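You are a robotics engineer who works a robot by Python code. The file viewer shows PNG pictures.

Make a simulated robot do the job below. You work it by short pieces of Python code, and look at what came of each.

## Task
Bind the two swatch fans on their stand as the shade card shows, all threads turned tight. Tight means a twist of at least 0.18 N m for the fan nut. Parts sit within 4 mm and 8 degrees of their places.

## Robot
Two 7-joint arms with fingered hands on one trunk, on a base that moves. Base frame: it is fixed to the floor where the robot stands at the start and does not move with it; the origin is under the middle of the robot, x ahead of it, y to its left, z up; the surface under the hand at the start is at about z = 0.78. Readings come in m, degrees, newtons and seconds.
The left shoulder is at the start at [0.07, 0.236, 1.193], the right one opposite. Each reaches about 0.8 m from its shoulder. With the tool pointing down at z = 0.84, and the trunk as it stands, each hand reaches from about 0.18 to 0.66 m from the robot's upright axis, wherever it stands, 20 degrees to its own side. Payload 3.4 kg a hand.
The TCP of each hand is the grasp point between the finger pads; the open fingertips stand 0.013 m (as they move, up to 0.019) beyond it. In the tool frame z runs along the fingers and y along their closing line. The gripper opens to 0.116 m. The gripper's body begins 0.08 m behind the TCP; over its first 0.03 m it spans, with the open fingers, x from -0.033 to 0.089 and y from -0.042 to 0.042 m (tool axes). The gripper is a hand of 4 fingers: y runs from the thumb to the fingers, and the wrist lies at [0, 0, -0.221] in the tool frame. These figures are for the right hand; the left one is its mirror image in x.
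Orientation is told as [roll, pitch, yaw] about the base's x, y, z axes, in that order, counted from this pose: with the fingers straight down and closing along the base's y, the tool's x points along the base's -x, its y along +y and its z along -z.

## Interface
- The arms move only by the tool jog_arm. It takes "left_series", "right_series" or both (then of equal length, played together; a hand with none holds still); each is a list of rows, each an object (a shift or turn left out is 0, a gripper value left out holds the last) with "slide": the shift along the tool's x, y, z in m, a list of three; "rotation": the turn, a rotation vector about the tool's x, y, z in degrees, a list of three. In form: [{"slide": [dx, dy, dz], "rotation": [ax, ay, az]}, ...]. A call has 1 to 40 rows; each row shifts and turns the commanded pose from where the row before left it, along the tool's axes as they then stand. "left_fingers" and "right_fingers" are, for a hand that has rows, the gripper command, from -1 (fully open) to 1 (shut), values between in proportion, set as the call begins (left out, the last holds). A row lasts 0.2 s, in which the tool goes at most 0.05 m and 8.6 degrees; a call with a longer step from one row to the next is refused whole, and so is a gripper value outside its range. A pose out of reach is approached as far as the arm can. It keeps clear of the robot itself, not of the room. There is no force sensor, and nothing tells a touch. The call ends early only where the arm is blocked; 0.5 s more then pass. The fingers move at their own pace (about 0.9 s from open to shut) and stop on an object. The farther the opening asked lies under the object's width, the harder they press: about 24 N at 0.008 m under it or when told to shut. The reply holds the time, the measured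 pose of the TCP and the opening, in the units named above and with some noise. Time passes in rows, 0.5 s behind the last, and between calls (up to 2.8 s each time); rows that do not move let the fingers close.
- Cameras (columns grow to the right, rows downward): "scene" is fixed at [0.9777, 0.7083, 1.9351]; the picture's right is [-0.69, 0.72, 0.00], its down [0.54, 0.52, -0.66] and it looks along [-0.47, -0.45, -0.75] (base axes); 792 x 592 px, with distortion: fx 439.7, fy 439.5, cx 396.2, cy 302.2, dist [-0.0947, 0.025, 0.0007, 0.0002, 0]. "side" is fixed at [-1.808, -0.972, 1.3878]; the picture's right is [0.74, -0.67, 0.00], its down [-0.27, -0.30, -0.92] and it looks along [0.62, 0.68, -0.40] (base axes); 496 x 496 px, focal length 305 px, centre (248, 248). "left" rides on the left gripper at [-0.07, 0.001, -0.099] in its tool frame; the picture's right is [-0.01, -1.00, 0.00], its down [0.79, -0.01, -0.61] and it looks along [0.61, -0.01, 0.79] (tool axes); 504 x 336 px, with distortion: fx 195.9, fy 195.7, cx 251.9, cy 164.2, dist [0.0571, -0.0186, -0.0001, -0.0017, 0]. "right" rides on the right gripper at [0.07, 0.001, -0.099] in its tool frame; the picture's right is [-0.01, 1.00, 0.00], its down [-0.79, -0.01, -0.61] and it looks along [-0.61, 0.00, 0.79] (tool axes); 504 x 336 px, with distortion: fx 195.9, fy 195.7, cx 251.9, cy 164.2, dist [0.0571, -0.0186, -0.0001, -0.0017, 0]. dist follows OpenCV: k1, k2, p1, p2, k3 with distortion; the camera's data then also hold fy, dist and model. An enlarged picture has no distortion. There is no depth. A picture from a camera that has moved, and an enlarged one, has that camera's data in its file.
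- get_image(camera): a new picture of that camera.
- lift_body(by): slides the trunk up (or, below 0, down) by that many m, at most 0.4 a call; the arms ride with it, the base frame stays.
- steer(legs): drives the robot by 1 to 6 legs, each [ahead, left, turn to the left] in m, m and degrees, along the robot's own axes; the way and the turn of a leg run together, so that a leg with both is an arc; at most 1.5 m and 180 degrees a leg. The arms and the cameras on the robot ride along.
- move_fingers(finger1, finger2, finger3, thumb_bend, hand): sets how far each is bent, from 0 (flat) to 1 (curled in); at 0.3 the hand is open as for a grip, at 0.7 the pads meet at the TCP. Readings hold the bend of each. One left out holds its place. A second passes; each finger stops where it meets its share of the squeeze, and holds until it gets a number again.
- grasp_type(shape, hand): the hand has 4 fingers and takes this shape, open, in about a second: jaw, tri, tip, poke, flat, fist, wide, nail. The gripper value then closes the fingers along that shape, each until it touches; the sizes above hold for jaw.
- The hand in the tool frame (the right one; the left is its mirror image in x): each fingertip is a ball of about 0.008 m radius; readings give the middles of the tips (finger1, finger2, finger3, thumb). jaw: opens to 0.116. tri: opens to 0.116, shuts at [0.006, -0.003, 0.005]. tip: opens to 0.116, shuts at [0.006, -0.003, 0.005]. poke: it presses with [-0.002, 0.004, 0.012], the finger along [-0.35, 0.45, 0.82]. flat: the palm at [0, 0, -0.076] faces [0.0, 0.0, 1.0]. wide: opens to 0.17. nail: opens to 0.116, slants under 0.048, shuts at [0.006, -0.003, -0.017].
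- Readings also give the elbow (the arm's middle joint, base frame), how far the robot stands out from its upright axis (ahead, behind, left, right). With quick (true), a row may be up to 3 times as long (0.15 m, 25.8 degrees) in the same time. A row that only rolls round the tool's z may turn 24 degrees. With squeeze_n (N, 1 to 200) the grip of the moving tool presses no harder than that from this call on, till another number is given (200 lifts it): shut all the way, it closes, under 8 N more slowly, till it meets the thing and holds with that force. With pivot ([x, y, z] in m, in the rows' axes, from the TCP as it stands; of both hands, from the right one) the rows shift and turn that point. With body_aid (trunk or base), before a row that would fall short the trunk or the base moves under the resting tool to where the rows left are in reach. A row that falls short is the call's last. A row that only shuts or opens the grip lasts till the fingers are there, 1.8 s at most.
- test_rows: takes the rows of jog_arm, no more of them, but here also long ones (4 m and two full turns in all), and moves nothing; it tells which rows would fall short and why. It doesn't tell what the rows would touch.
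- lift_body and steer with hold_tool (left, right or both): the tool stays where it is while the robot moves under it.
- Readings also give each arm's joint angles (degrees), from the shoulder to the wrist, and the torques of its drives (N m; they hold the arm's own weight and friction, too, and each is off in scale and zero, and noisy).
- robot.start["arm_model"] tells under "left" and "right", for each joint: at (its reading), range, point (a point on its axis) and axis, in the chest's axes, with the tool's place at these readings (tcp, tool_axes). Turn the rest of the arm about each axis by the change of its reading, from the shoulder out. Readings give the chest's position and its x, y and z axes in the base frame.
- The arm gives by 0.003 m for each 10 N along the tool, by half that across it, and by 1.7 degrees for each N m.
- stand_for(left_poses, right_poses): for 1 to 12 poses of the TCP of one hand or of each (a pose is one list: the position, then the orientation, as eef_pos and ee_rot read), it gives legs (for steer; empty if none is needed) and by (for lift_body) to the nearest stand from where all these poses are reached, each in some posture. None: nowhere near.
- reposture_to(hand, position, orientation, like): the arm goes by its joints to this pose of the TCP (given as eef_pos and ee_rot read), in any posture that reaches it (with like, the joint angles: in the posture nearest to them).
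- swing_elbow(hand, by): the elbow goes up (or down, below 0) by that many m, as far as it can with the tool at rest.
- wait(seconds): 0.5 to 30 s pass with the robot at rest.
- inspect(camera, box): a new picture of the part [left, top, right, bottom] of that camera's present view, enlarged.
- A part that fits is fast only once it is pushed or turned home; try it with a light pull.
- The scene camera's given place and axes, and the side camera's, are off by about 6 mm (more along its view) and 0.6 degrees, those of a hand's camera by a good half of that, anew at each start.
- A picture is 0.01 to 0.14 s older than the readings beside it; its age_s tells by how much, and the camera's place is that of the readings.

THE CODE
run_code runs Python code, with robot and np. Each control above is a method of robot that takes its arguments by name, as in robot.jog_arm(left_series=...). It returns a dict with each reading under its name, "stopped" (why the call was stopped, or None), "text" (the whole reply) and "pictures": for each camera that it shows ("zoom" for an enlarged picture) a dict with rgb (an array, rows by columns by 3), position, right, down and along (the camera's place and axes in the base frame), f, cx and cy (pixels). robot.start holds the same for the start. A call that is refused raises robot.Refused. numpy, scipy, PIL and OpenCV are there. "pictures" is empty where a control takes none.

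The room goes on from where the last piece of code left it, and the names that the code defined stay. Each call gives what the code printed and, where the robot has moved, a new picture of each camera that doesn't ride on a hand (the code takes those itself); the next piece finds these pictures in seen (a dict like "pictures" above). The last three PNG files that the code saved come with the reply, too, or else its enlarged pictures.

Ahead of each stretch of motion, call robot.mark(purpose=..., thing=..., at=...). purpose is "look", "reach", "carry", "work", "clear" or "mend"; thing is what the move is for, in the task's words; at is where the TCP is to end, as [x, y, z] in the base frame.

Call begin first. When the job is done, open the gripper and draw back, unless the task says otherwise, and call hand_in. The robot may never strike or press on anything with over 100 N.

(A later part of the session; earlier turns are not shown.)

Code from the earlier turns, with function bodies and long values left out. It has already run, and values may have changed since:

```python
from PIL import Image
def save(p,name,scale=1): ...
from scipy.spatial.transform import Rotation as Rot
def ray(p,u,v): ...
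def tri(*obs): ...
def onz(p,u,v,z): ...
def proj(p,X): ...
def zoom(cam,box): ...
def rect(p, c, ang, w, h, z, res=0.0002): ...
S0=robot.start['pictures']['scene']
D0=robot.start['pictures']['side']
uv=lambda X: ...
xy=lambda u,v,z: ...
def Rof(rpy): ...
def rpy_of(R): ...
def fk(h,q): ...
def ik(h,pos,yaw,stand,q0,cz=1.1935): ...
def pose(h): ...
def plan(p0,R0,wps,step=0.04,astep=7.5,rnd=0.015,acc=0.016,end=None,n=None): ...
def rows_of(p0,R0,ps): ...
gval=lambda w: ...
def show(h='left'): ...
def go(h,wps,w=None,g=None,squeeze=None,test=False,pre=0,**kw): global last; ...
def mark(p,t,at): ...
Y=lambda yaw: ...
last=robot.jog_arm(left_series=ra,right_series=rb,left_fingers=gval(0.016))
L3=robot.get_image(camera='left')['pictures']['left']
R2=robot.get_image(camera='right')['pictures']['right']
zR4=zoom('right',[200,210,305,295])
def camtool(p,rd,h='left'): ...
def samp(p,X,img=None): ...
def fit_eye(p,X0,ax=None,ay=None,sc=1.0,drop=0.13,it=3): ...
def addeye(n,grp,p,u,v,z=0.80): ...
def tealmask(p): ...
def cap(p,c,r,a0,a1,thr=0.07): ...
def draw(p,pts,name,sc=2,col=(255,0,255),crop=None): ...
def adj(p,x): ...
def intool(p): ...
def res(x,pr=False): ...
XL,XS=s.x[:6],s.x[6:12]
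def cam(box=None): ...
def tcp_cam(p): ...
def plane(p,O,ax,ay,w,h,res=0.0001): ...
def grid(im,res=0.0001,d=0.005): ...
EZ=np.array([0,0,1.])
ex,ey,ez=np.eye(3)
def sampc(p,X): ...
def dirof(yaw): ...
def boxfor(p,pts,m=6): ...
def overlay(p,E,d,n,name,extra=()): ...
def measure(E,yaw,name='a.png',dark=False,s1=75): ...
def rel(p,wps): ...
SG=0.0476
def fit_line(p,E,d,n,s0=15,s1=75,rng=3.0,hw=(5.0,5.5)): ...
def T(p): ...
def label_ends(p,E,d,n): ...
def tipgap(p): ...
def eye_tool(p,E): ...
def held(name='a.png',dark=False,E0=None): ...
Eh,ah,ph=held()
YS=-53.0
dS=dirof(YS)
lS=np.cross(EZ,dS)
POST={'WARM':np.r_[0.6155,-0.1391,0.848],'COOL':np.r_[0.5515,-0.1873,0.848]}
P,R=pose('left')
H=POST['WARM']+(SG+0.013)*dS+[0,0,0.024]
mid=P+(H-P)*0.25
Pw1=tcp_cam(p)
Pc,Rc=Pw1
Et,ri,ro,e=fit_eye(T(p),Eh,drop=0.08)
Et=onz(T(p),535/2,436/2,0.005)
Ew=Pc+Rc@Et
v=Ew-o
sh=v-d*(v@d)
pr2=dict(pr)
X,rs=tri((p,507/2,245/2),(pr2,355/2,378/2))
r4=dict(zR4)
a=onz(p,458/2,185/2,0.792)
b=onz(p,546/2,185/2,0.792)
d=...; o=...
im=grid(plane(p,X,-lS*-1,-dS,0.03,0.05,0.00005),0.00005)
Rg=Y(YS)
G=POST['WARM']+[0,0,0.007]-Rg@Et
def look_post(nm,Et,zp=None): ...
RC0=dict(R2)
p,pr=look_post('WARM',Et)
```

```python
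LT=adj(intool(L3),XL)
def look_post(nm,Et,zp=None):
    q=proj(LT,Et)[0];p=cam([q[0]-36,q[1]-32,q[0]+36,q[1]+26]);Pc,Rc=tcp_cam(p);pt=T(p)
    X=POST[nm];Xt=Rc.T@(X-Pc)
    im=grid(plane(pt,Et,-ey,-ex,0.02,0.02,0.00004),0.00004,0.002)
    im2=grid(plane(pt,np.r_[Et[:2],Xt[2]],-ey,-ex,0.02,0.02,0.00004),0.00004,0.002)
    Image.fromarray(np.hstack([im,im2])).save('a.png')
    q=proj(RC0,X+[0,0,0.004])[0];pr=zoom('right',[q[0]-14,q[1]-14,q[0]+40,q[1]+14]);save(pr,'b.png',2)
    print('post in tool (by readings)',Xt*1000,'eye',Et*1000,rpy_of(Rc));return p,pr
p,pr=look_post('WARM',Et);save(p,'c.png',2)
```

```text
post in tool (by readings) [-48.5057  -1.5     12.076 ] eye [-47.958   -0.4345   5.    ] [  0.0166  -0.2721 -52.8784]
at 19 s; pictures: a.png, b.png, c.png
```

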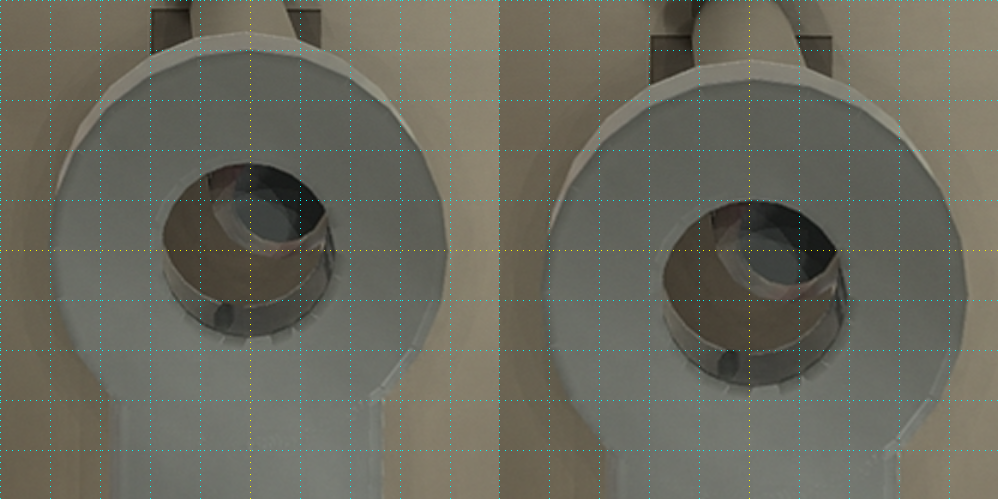

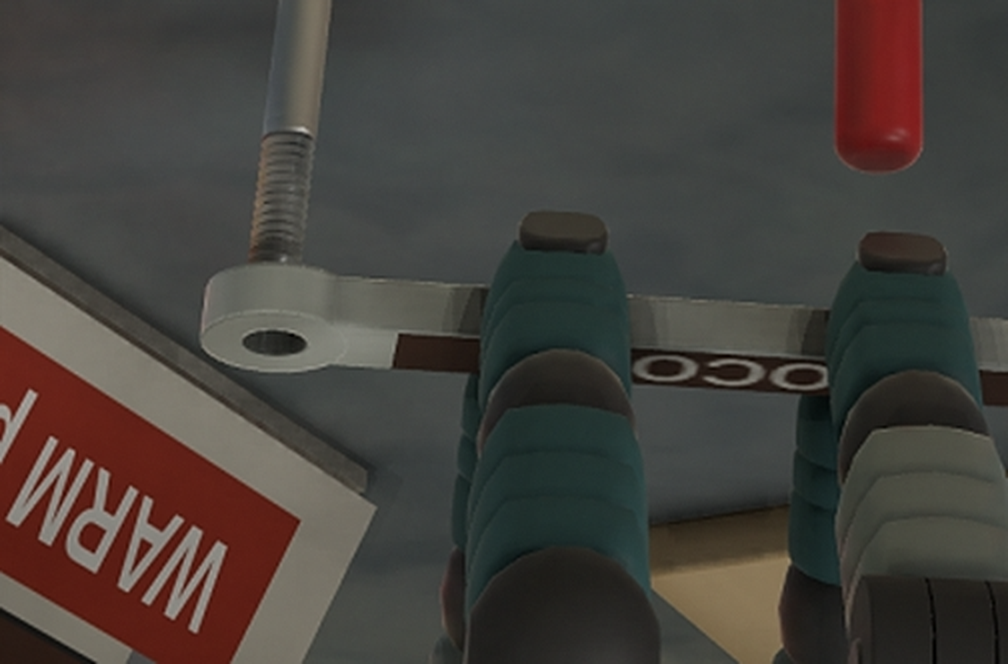

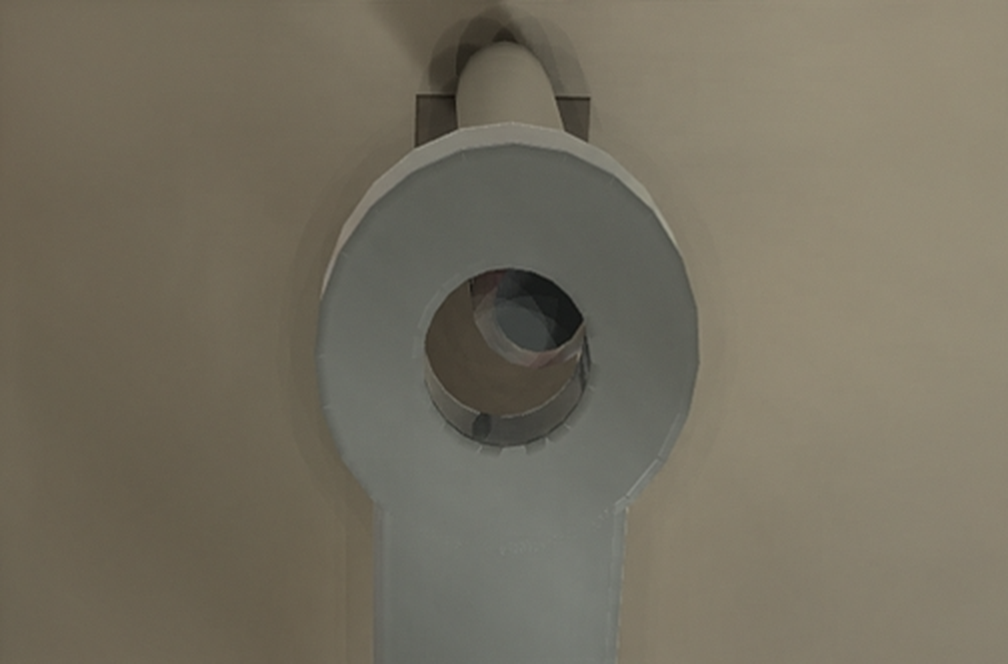

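```python
P,R=pose('left');Pc,Rc=tcp_cam(p)
c=Rc@np.array([-0.0006,-0.0012,0])
mark('carry','COCOA swatch stick',P+c-[0,0,0.0078])
go('left',[(P+c-[0,0,0.001],None),(P+c-[0,0,0.0078],None)],step=0.0025,acc=0.004,rnd=0)
p,pr=look_post('WARM',Et);print(last['left_fingertips'])
```

```text
t 20.5 left [0.586, -0.1001, 0.8532] [0.0, -0.2, -53.0] w 0.0082 q [56.5, 11.7, -72.1, 88.7, -123.6, 97.6, -46.0] stop None
post in tool (by readings) [-48.6694  -0.9271   4.1743] eye [-47.958   -0.4345   5.    ] [ -0.0318  -0.2823 -52.981 ]
[[-0.019, 0.0091, 0.0049], [0.0183, 0.0109, 0.004], [0.0195, -0.0109, 0.0041], [-0.0187, -0.0117, 0.0044]]
at 21 s; pictures: scene, side, a.png, b.png
```

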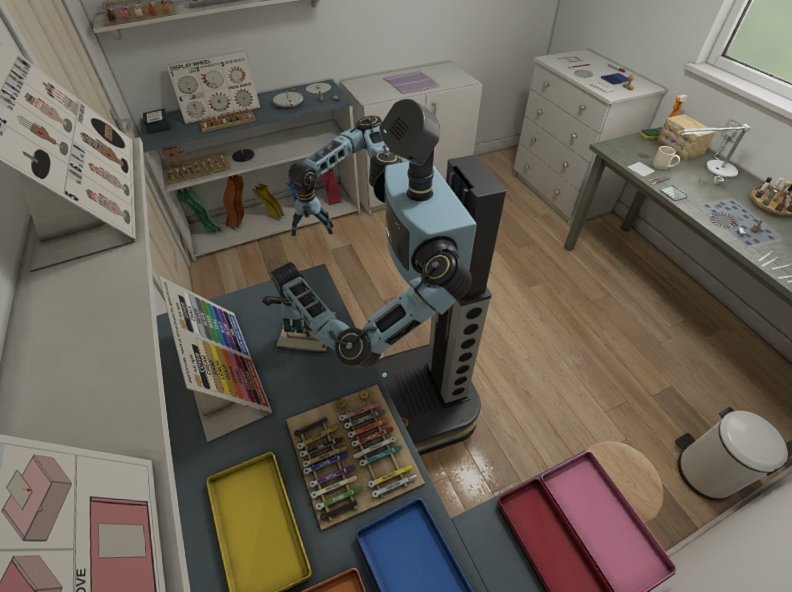

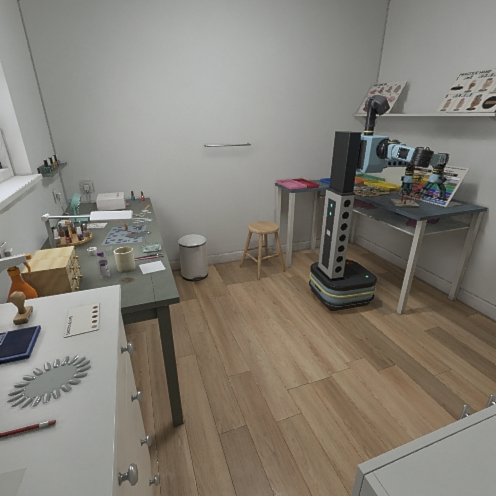

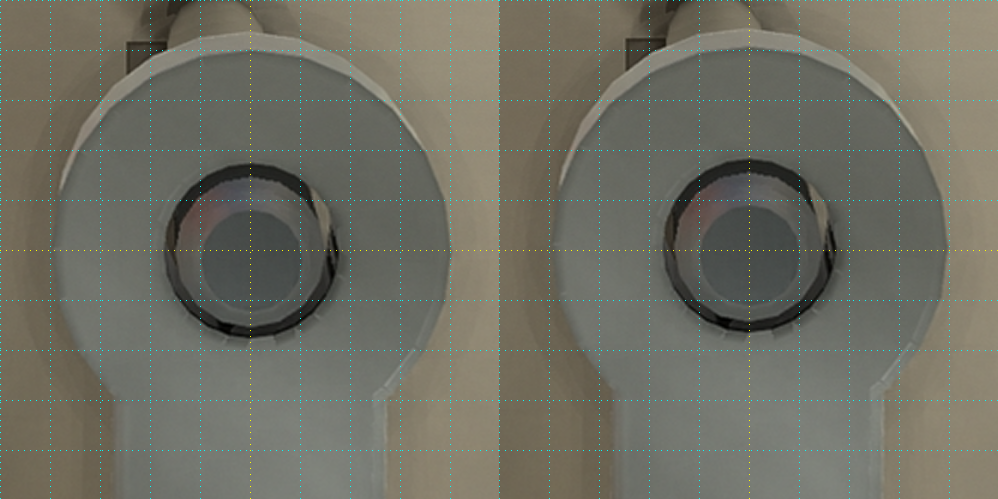

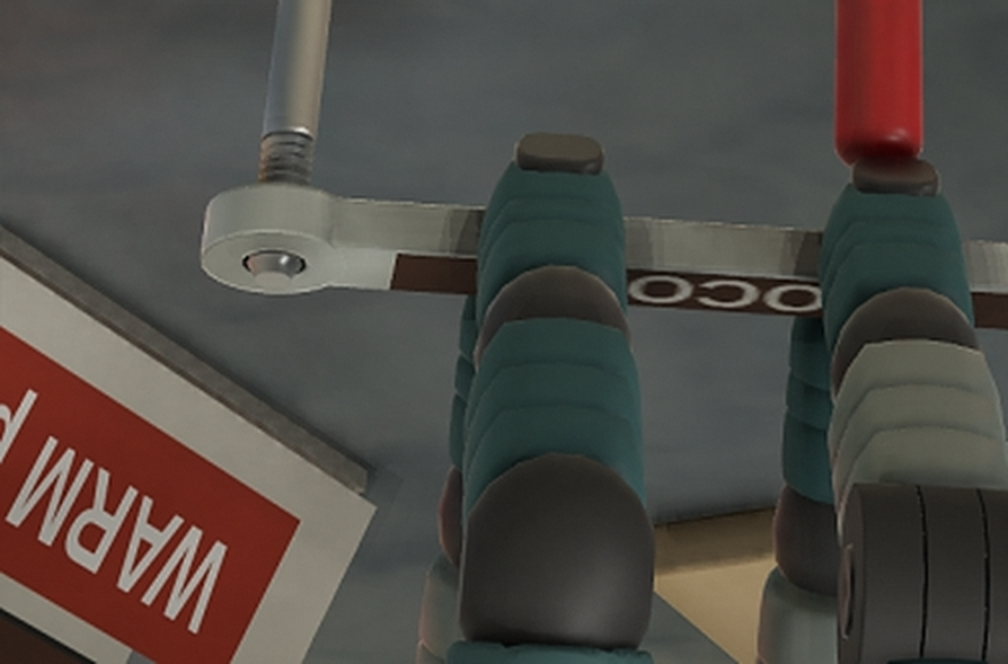

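```python
mark('carry','COCOA swatch stick',pose('left')[0])
last=robot.move_fingers(finger2=0.66,finger3=0.55,hand='left');show();print(last['left_fingertips'],last['left_bend'])
def side(nm,name='b.png'):
    X=POST[nm];q=proj(RC0,np.array([X+[0,0,0.012],X+0.12*dS-[0,0,0.06],X-0.015*dS-[0,0,0.06]]))
    pr=zoom('right',[q[:,0].min()-6,q[:,1].min()-6,q[:,0].max()+3,q[:,1].max()+3]);im=Image.fromarray(pr['rgb']).rotate(180);im.resize((im.width*2,im.height*2),Image.LANCZOS).save(name);return pr
pr=side('WARM');p=cam([160,30,350,200]);save(p,'a.png',2)
```

```text
t 21.4 left [0.5864, -0.1001, 0.8528] [0.0, -0.1, -53.0] w 0.0072 q [56.5, 11.7, -72.1, 88.6, -123.6, 97.6, -46.1] stop None
[[-0.0197, 0.0121, 0.0056], [0.0191, 0.0163, 0.0041], [0.0192, -0.0172, 0.003], [-0.0184, -0.0106, 0.0032]] [0.67, 0.65, 0.64, 0.68]
at 21 s; pictures: scene, side, b.png, a.png
```

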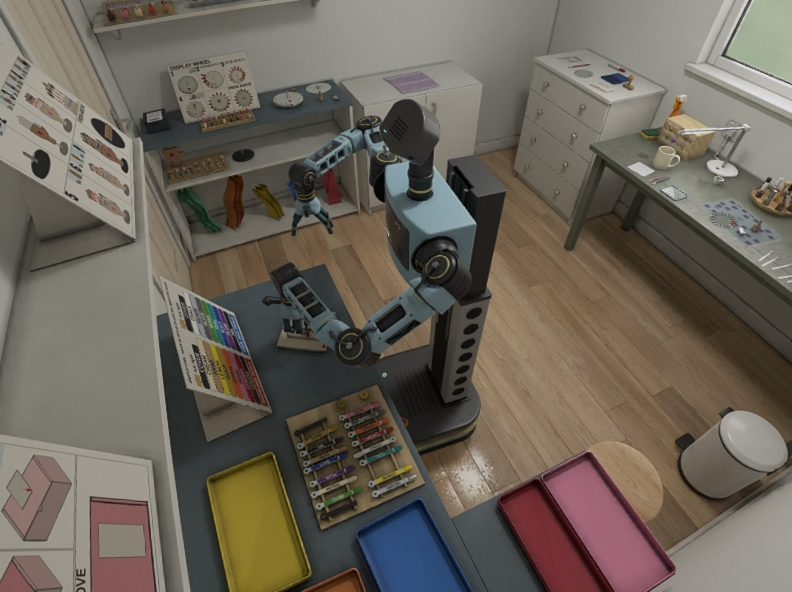

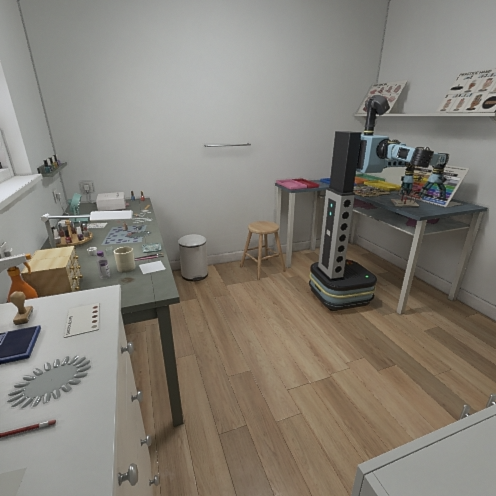

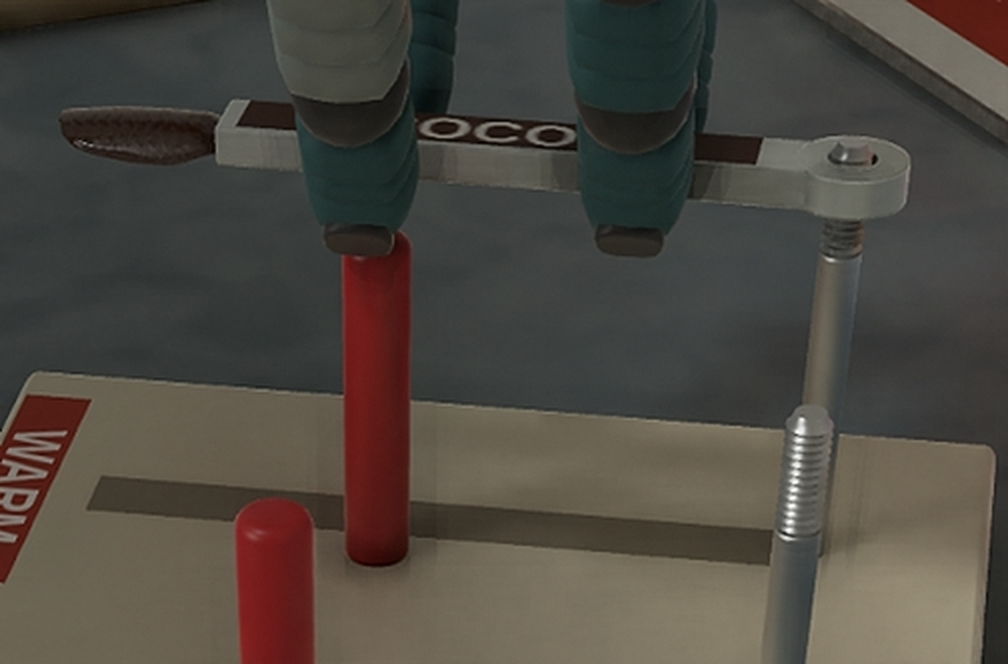

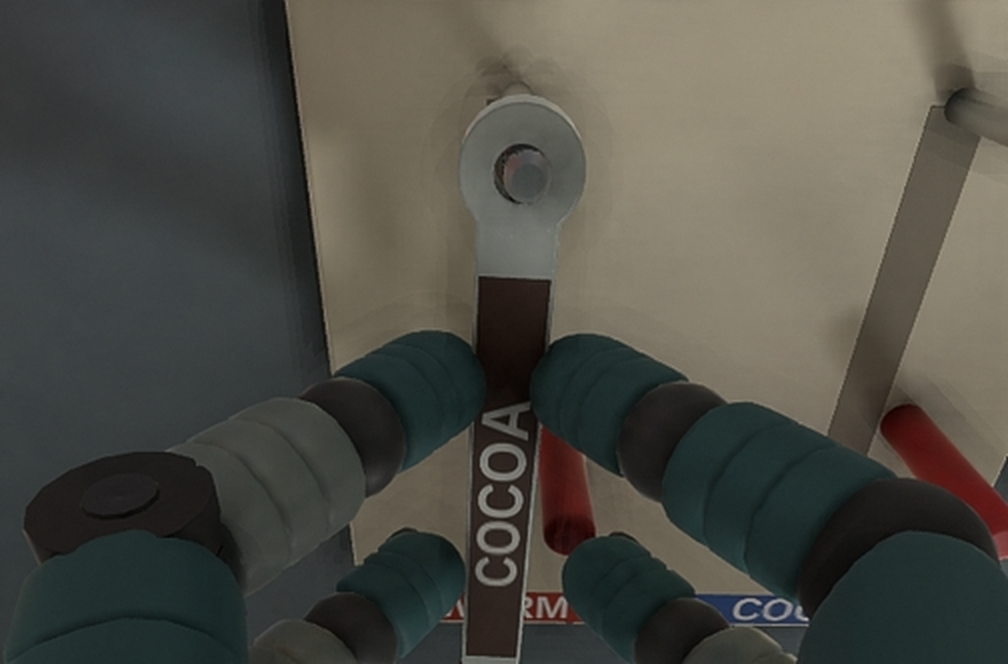

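```python
p=cam([160,30,350,200]);save(p,'a.png',2)
def tipy(p,x,sg,y0=0.003,y1=0.04):
    t=T(p);m=tealmask(p);yy=np.arange(y0,y1,0.00005);v=samp(t,np.stack([np.full_like(yy,x),sg*yy,np.full_like(yy,0.005)],1),m)
    return round(sg*yy[np.argmax(v>0.08)]*1000,1)
print([tipy(p,*a) for a in((-0.019,1),(0.019,1),(0.019,-1),(-0.019,-1))])
```

```text
[np.float64(4.5), np.float64(7.9), np.float64(-9.9), np.float64(-3.0)]
at 21 s; pictures: a.png
```

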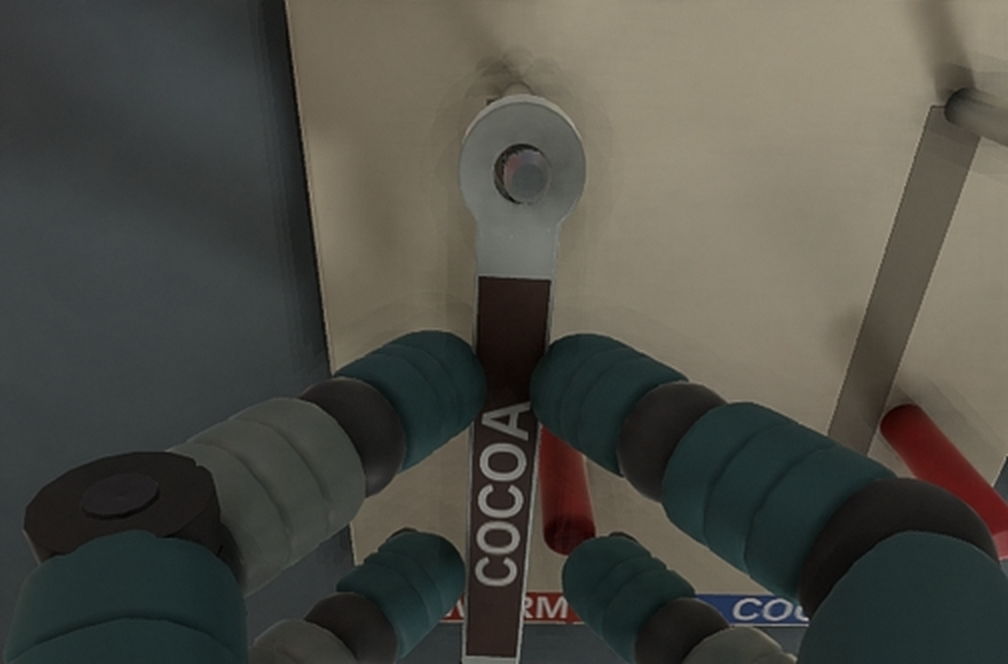

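```python
c=POST['WARM']+0.06*dS
q=proj(D0,c)[0];z=zoom('side',[q[0]-12,q[1]-12,q[0]+12,q[1]+12]);save(z,'a.png',2)
q=proj(adj(S0,XS),c)[0];z=zoom('scene',[q[0]-30,q[1]-22,q[0]+30,q[1]+22]);save(z,'b.png',1.3)
q=proj(LT,np.array([0.019,-0.012,0.01]))[0];save(cam([q[0]-30,q[1]-22,q[0]+30,q[1]+22]),'c.png',2)
print(last['text'])
```

```text
t: 21.4
left_eef_pos: [0.5864, -0.1001, 0.8528]
left_ee_rot: [0.0, -0.1, -53.0]
left_gripper_width: 0.0072
left_shape: fingers
left_bend: [0.67, 0.65, 0.64, 0.68]
left_fingertips: [[-0.0197, 0.0121, 0.0056], [0.0191, 0.0163, 0.0041], [0.0192, -0.0172, 0.003], [-0.0184, -0.0106, 0.0032]]
left_joint angles: [56.5, 11.7, -72.1, 88.6, -123.6, 97.6, -46.1]
left_joint torques: [12.09, -2.07, 4.73, 2.28, -0.15, 0.12, 0.04]
left_elbow: [0.5988, 0.209, 1.0469]
right_eef_pos: [0.3067, -0.3626, 0.9278]
right_ee_rot: [0.3, -0.1, 46.9]
right_gripper_width: 0.1157
right_shape: jaw
right_bend: [0.3, 0.3, 0.3, 0.3]
right_fingertips: [[0.0186, 0.0657, 0.0052], [-0.0192, 0.0657, 0.0048], [-0.0189, -0.0653, 0.0055], [0.0193, -0.0655, 0.0049]]
right_joint angles: [96.5, 103.1, -105.0, 134.6, -97.0, 85.0, 47.5]
right_joint torques: [4.88, -0.87, 4.8, 1.39, -0.05, -0.14, -0.02]
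right_elbow: [0.0026, -0.3575, 1.1847]
trunk travel left (down, up): [-0.7, 0.24]
robot x, y, heading: [0.2059, 0.1134, -27.7]
stands out: [0.526, 0.263, 0.329, 0.576]
chest position: [0.2068, 0.1089, 1.1927]
chest axes: [[0.8858, -0.4641, -0.002], [0.4641, 0.8858, 0.0015], [0.0011, -0.0023, 1.0]]
at 21 s; pictures: a.png, b.png, c.png
```

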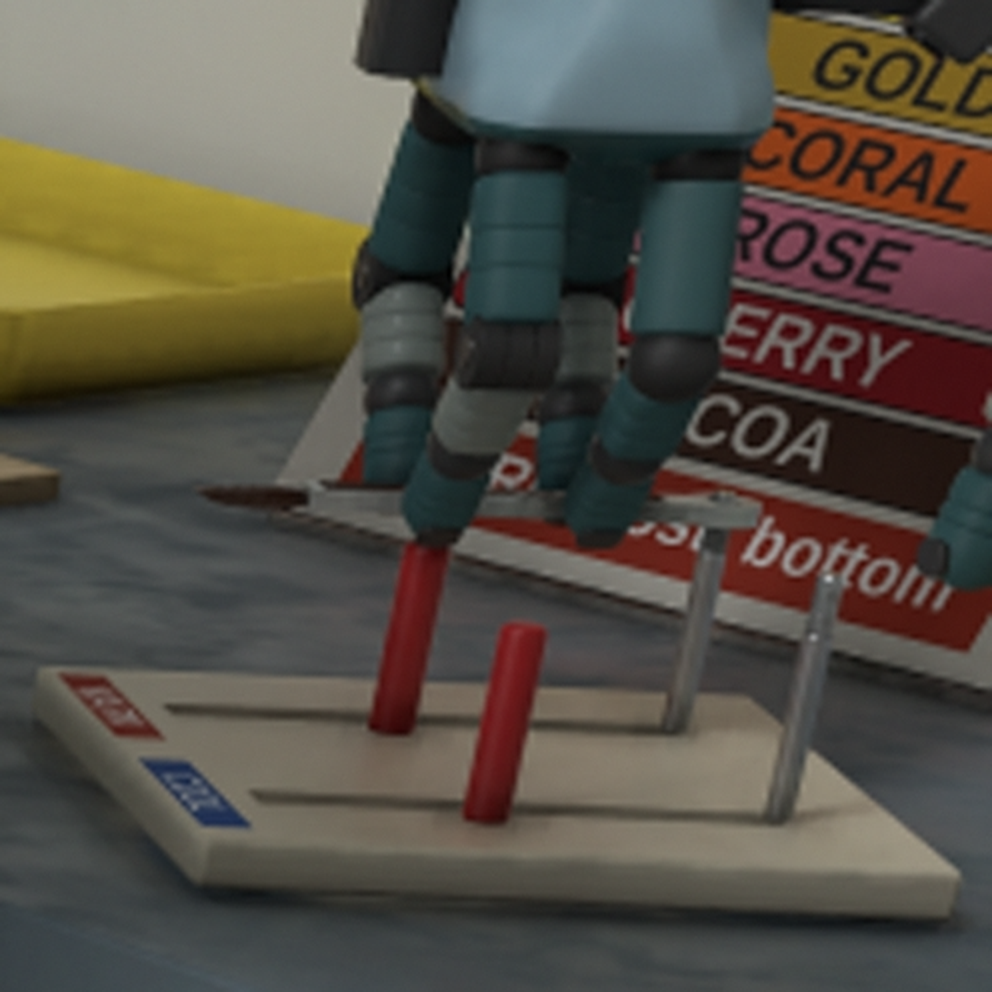

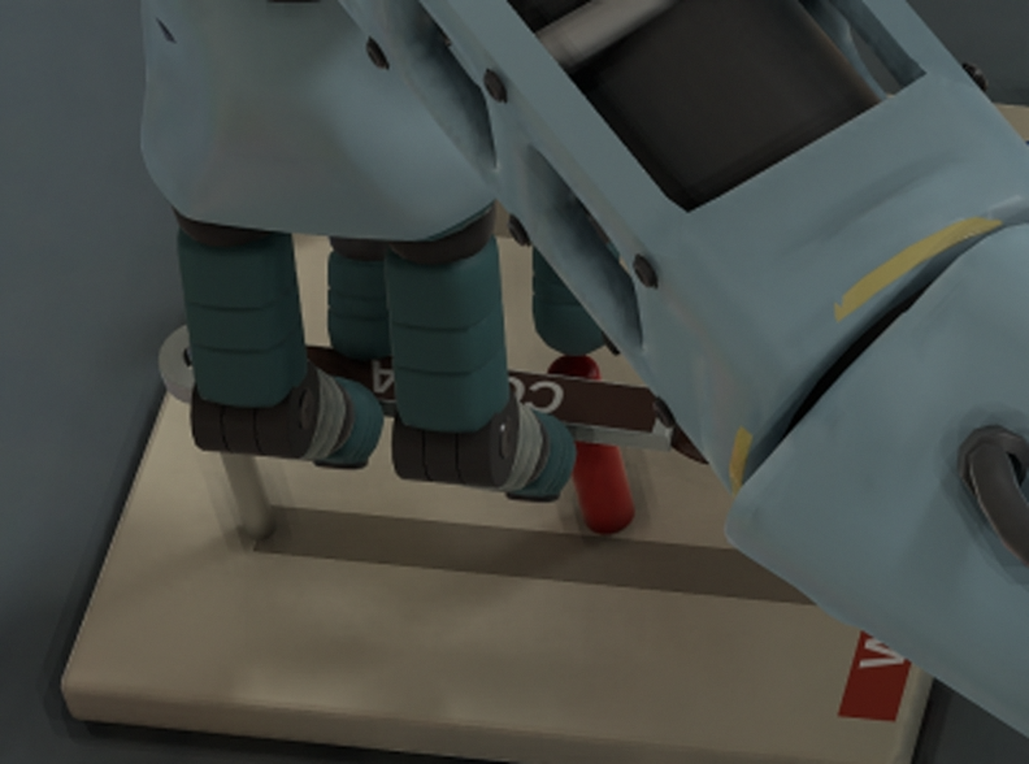

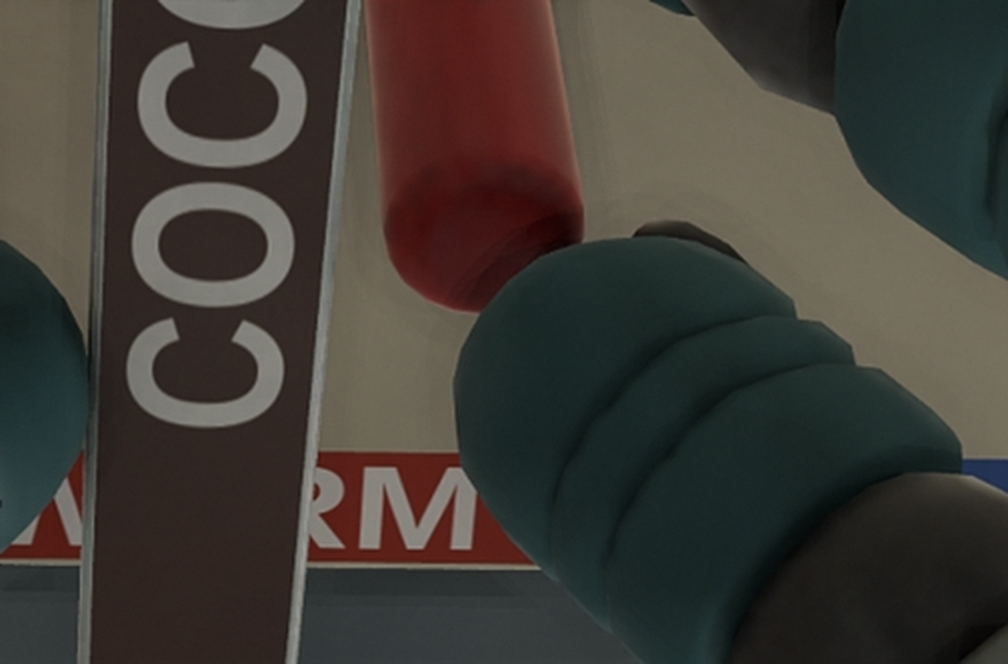

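```python
last=robot.move_fingers(finger3=0.5,hand='left');show();print(last['left_fingertips'],last['left_bend'])
pr=side('WARM');p=cam([160,30,350,200]);save(p,'a.png',2)
print([tipy(p,*a) for a in((-0.019,1),(0.019,1),(0.019,-1),(-0.019,-1))])
```

```text
t 22.4 left [0.5861, -0.1002, 0.853] [0.1, -0.2, -53.1] w 0.0073 q [56.5, 11.7, -72.2, 88.6, -123.6, 97.6, -46.1] stop None
[[-0.0196, 0.0117, 0.0041], [0.019, 0.0135, 0.0035], [0.019, -0.0339, 0.0044], [-0.0184, -0.0106, 0.0032]] [0.67, 0.66, 0.52, 0.68]
[np.float64(4.3), np.float64(6.2), np.float64(-26.3), np.float64(-3.0)]
at 22 s; pictures: scene, side, b.png, a.png
```

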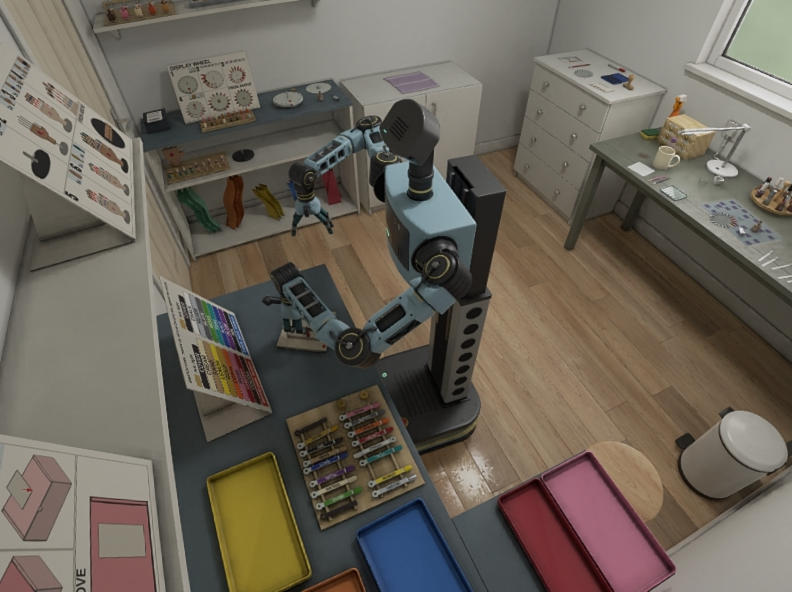

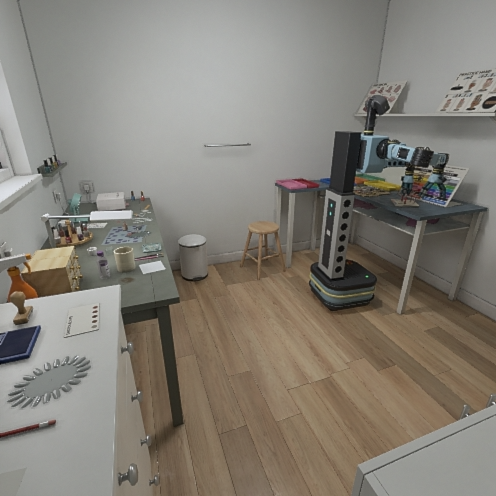

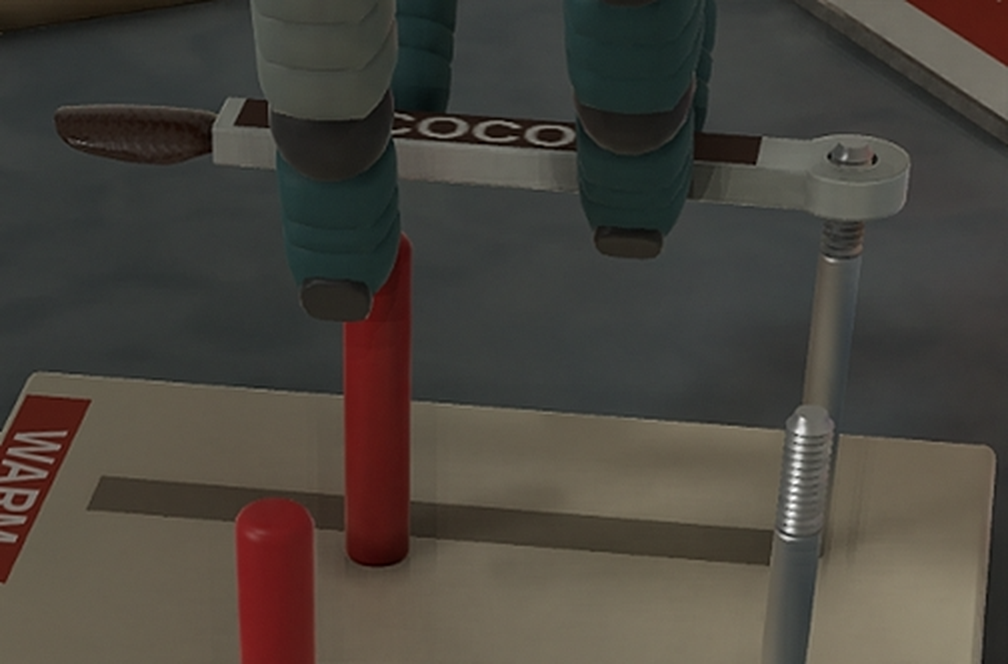

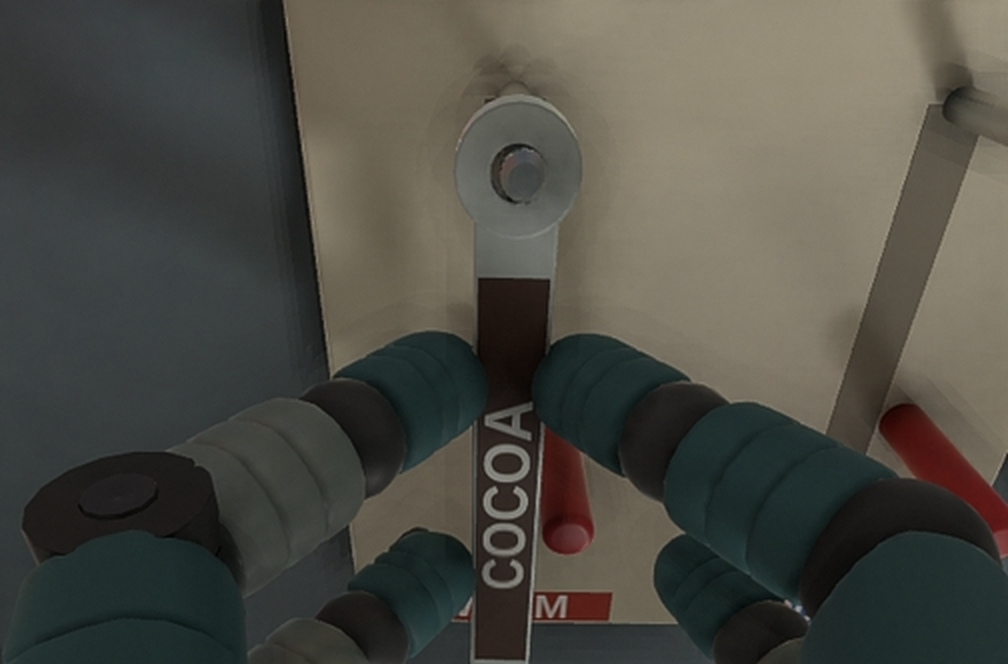

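```python
def state(nm,name='a.png'):
    p=cam([190,45,330,200]);pt=T(p);Pc,Rc=tcp_cam(p)
    im=grid(plane(pt,np.array([-0.005,0,0.005]),ex,-ey*-1,0.115,0.05,0.0001),0.0001,0.005)
    zp=(Rc.T@(np.r_[POST[nm][:2],0.8355]-Pc))[2]
    im2=grid(plane(pt,np.array([-0.005,0,zp]),ex,ey,0.115,0.05,0.0001),0.0001,0.005)
    Image.fromarray(np.vstack([im,im2])).save(name)
    o,a,sc=fit_line(pt,np.array([-SG,0,0.005]),ex,-ez,s0=15,s1=84);print('stick off',o*1000,'ang',np.degrees(a),sc,'hand',Pc,rpy_of(Rc))
    return p,o,a
p,o,a=state('WARM')
```

```text
stick off -0.3455882352941271 ang -0.58980949498761 0.590784757337917 hand [ 0.5867 -0.1001  0.8518] [ -0.0427  -0.2605 -53.0765]
at 22 s; pictures: a.png
```

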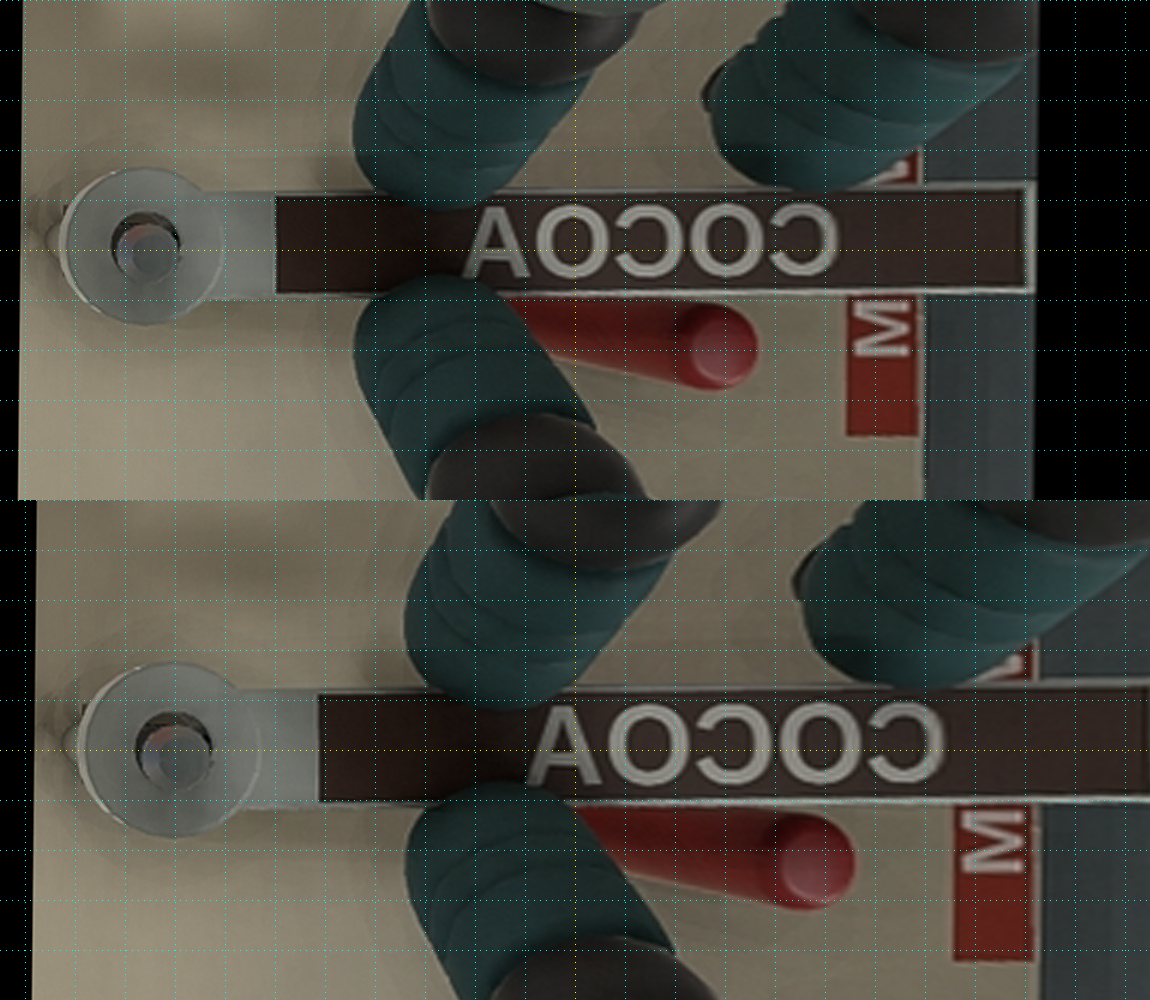

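```python
def about(P,R,Et,deg):
    Rz=Rot.from_euler('z',deg,degrees=True).as_matrix();E=P+R@Et;return E-Rz@R@Et,Rz@R
P,R=pose('left');Pc,Rc=tcp_cam(p)
P1=P+R@np.array([0,-0.0005,0]);dz=0.8062-Pc[2]
Pa=P1+[0,0,-0.005];Pb=P1+[0,0,dz+0.010];Pe,Re=about(P1+[0,0,dz],R,np.array([-SG,0,0]),0.9)
mark('carry','COCOA swatch stick',Pe)
go('left',[(Pa,None),(Pb,None),(Pe,Re)],step=0.009,acc=0.004,rnd=0)
pr=side('WARM');p,o,a=state('WARM');print(last['left_fingertips'])
```

```text
t 24.3 left [0.5866, -0.1008, 0.8077] [0.3, 0.0, -52.1] w 0.0 q [53.8, 10.8, -75.3, 83.6, -126.3, 91.9, -47.0] stop None
stick off 4.32352941176468 ang -5.055509957036658 0.3850000003111279 hand [ 0.5869 -0.101   0.8069] [  0.1815  -0.1148 -52.0469]
[[-0.0187, 0.0081, 0.0038], [0.0192, 0.0127, 0.0042], [0.0197, -0.0374, 0.0044], [-0.0186, -0.0051, 0.0014]]
at 24 s; pictures: scene, side, b.png, a.png
```

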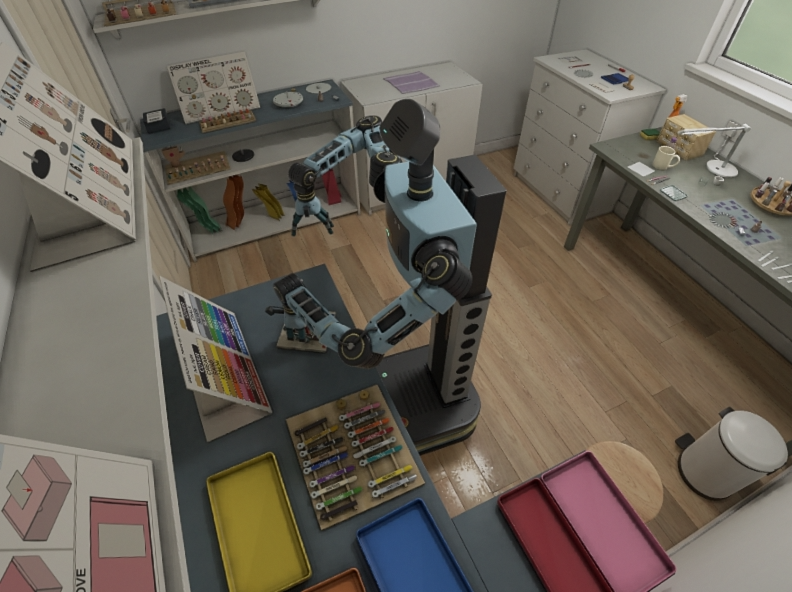

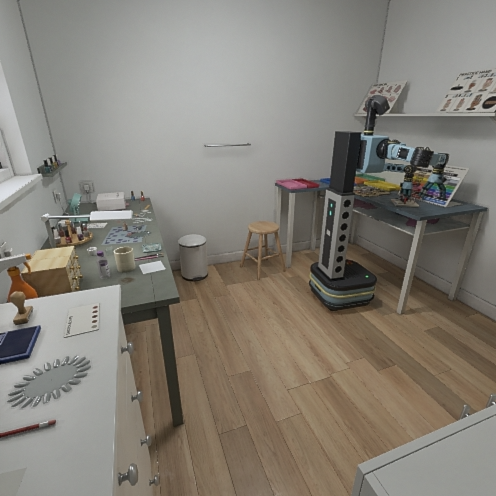

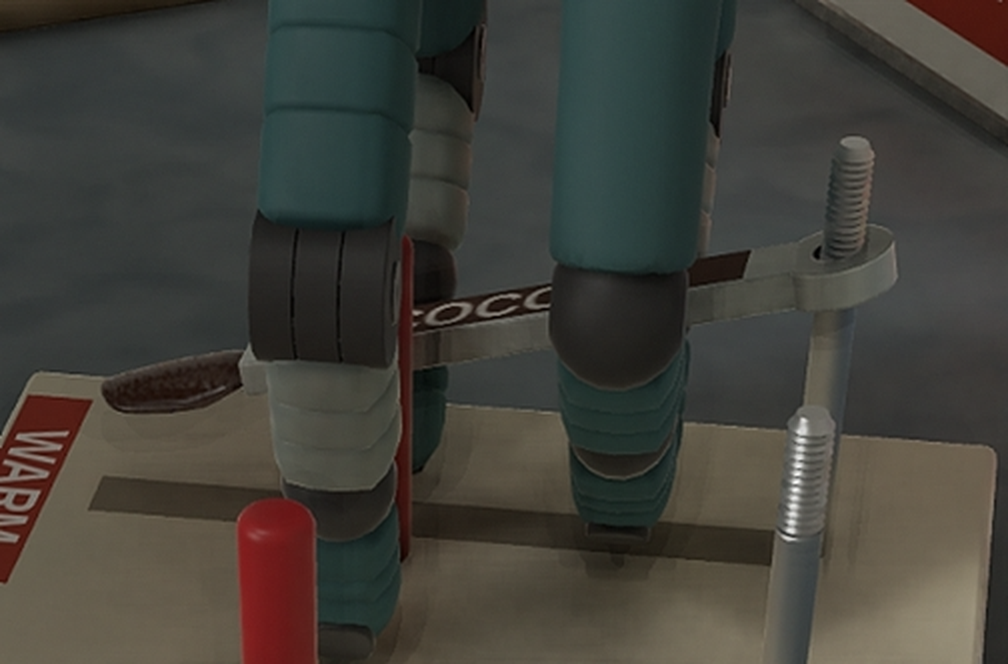

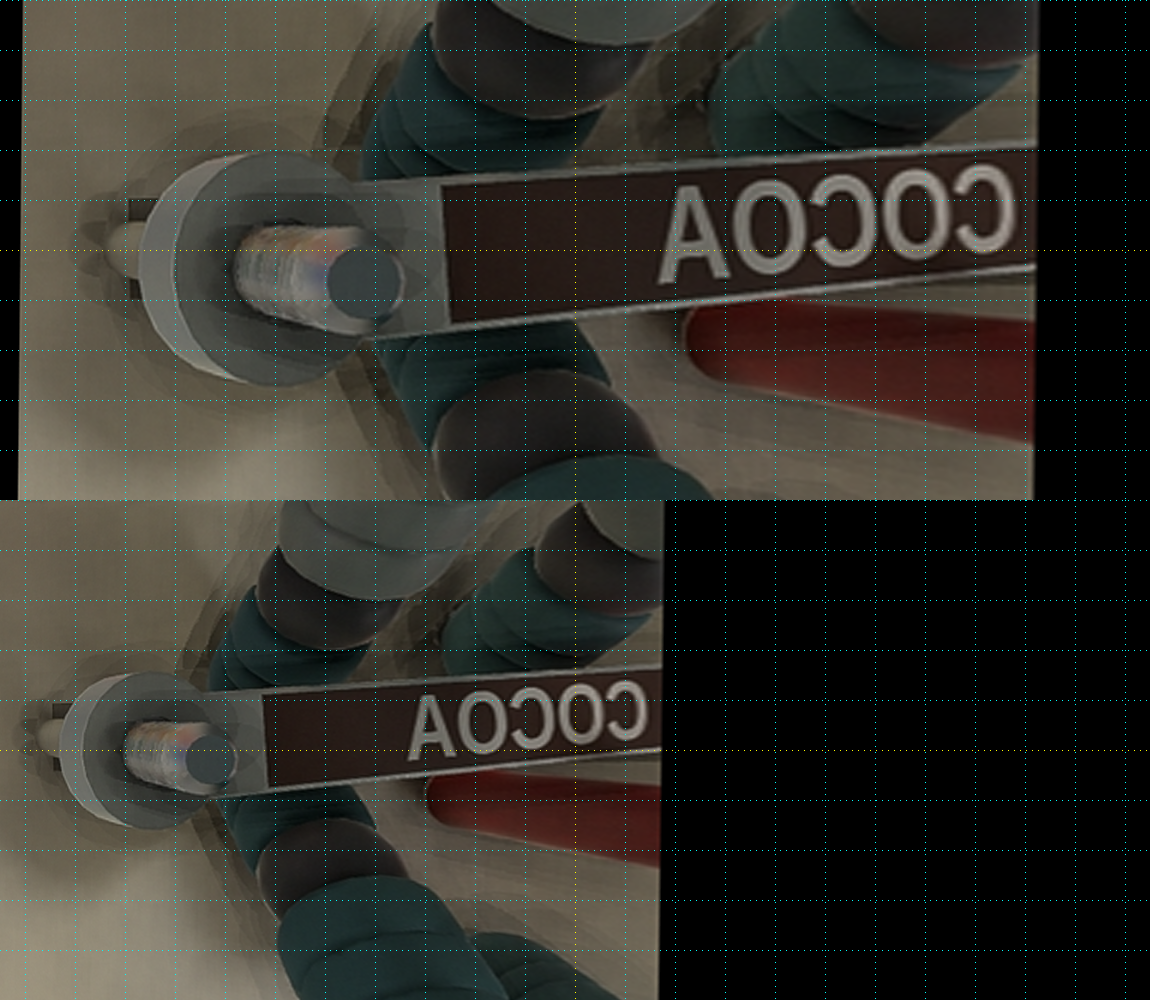

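```python
pr=side('WARM');p=cam([190,45,330,200]);save(p,'a.png',2)
Pc,Rc=tcp_cam(p)
# right camera: shift it so that the post tip lies on its ray
def unrot(u,v): return 503-(u-0.5)/2, pr['rgb'].shape[0]-1-(v-0.5)/2
o,d=ray(pr,*unrot(854,144));v=POST['WARM']-o;pr2=dict(pr);pr2['position']=pr['position']+v-d*(v@d);print(v-d*(v@d))
def onvert(pp,q,X0,nrm):
    o,d=ray(pp,*q);return o+d*((X0-o)@nrm)/(d@nrm)
for n,q,off in (('label start near corner',(744,278),0.005),('label start far corner',(750,251),-0.005),('shank end bottom near',(246,391),0.0055),('side top',(500,320),0.0055),('side bottom',(500,352),0.0055)):
    X=onvert(pr2,unrot(*q),POST['WARM']+off*lS,lS);print(n,X,'s',(X-POST['WARM'])@dS)
```

```text
[ 0.0009 -0.0063 -0.0083]
label start near corner [ 0.6032 -0.1318  0.8318] s 0.013341140863341934
label start far corner [ 0.6112 -0.1258  0.8313] s 0.01329894525098295
shank end bottom near [ 0.5588 -0.0737  0.8114] s 0.08652917518650285
side top [ 0.5818 -0.1042  0.824 ] s 0.04822572532444353
side bottom [ 0.5819 -0.1043  0.8195] s 0.04810341376383588
at 24 s; pictures: b.png, a.png
```

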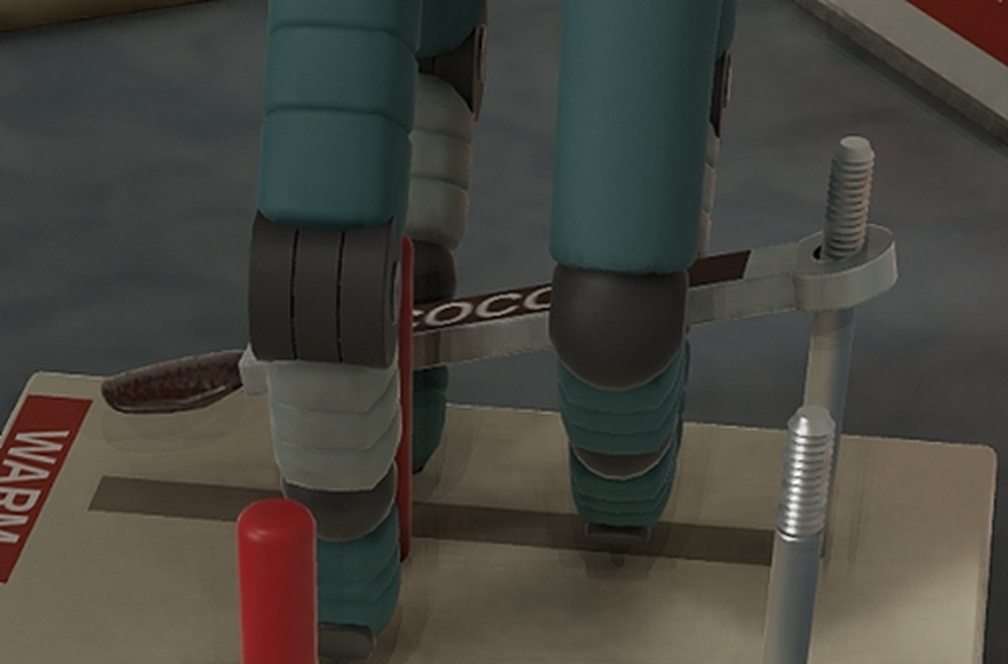

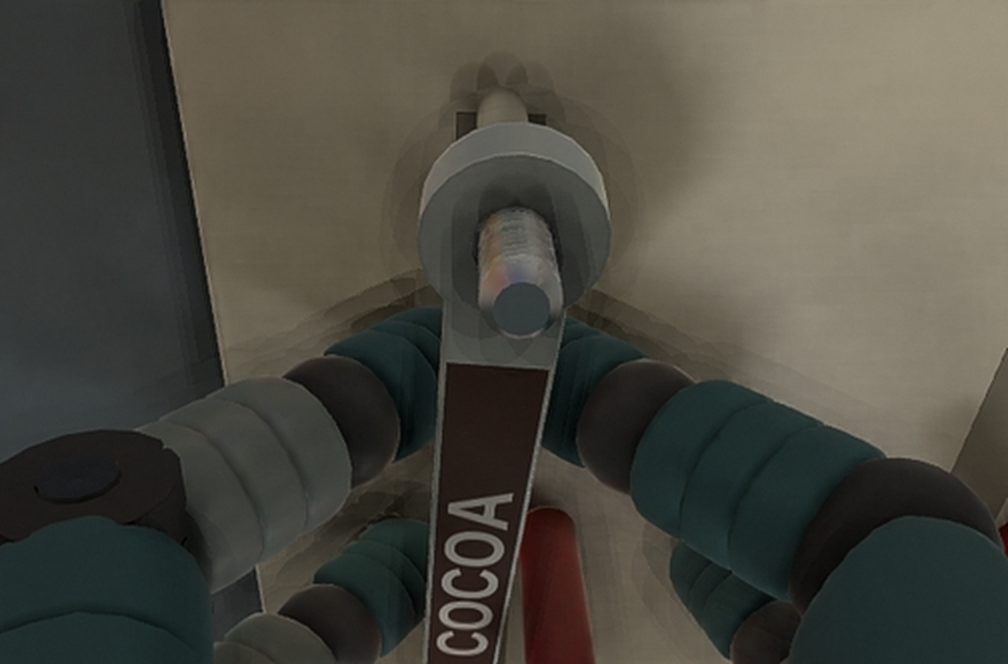

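```python
S1=0.004;SG=S1+0.019
def Rp(yaw,pitch): return Y(yaw)@Rot.from_euler('y',-pitch,degrees=True).as_matrix()   # pitch>0: tool +x (stick's tail) dips
Rg=Rp(-55,13);print(Rg[:,0])
Etop=np.r_[POST['WARM'][:2],0.8346]
G=Etop-Rg@np.array([-0.022,0,0.004])
mark('mend','COCOA swatch stick',G)
go('left',rel(p,[(G,Rg)]),w=0.046,pre=3,step=0.01,acc=0.004)
print(last['left_fingertips'],last['left_shape'])
pr=side('WARM');p=cam([170,45,350,200]);save(p,'a.png',2)
pt=T(p);Image.fromarray(grid(plane(pt,np.array([0.005,0,0.004]),ex,ey,0.1,0.06,0.0001),0.0001,0.005)).save('c.png')
```

```text
[-0.5589  0.7982 -0.225 ]
t 27.0 left [0.6008, -0.1204, 0.8336] [-0.3, -13.1, -55.1] w 0.0466 q [53.3, 15.4, -74.4, 93.3, -133.8, 85.8, -46.4] stop None
[[-0.0185, 0.031, 0.0051], [0.0189, 0.031, 0.0049], [0.0196, -0.0312, 0.0052], [-0.0186, -0.0322, 0.0037]] tri
at 27 s; pictures: scene, side, b.png, a.png, c.png
```

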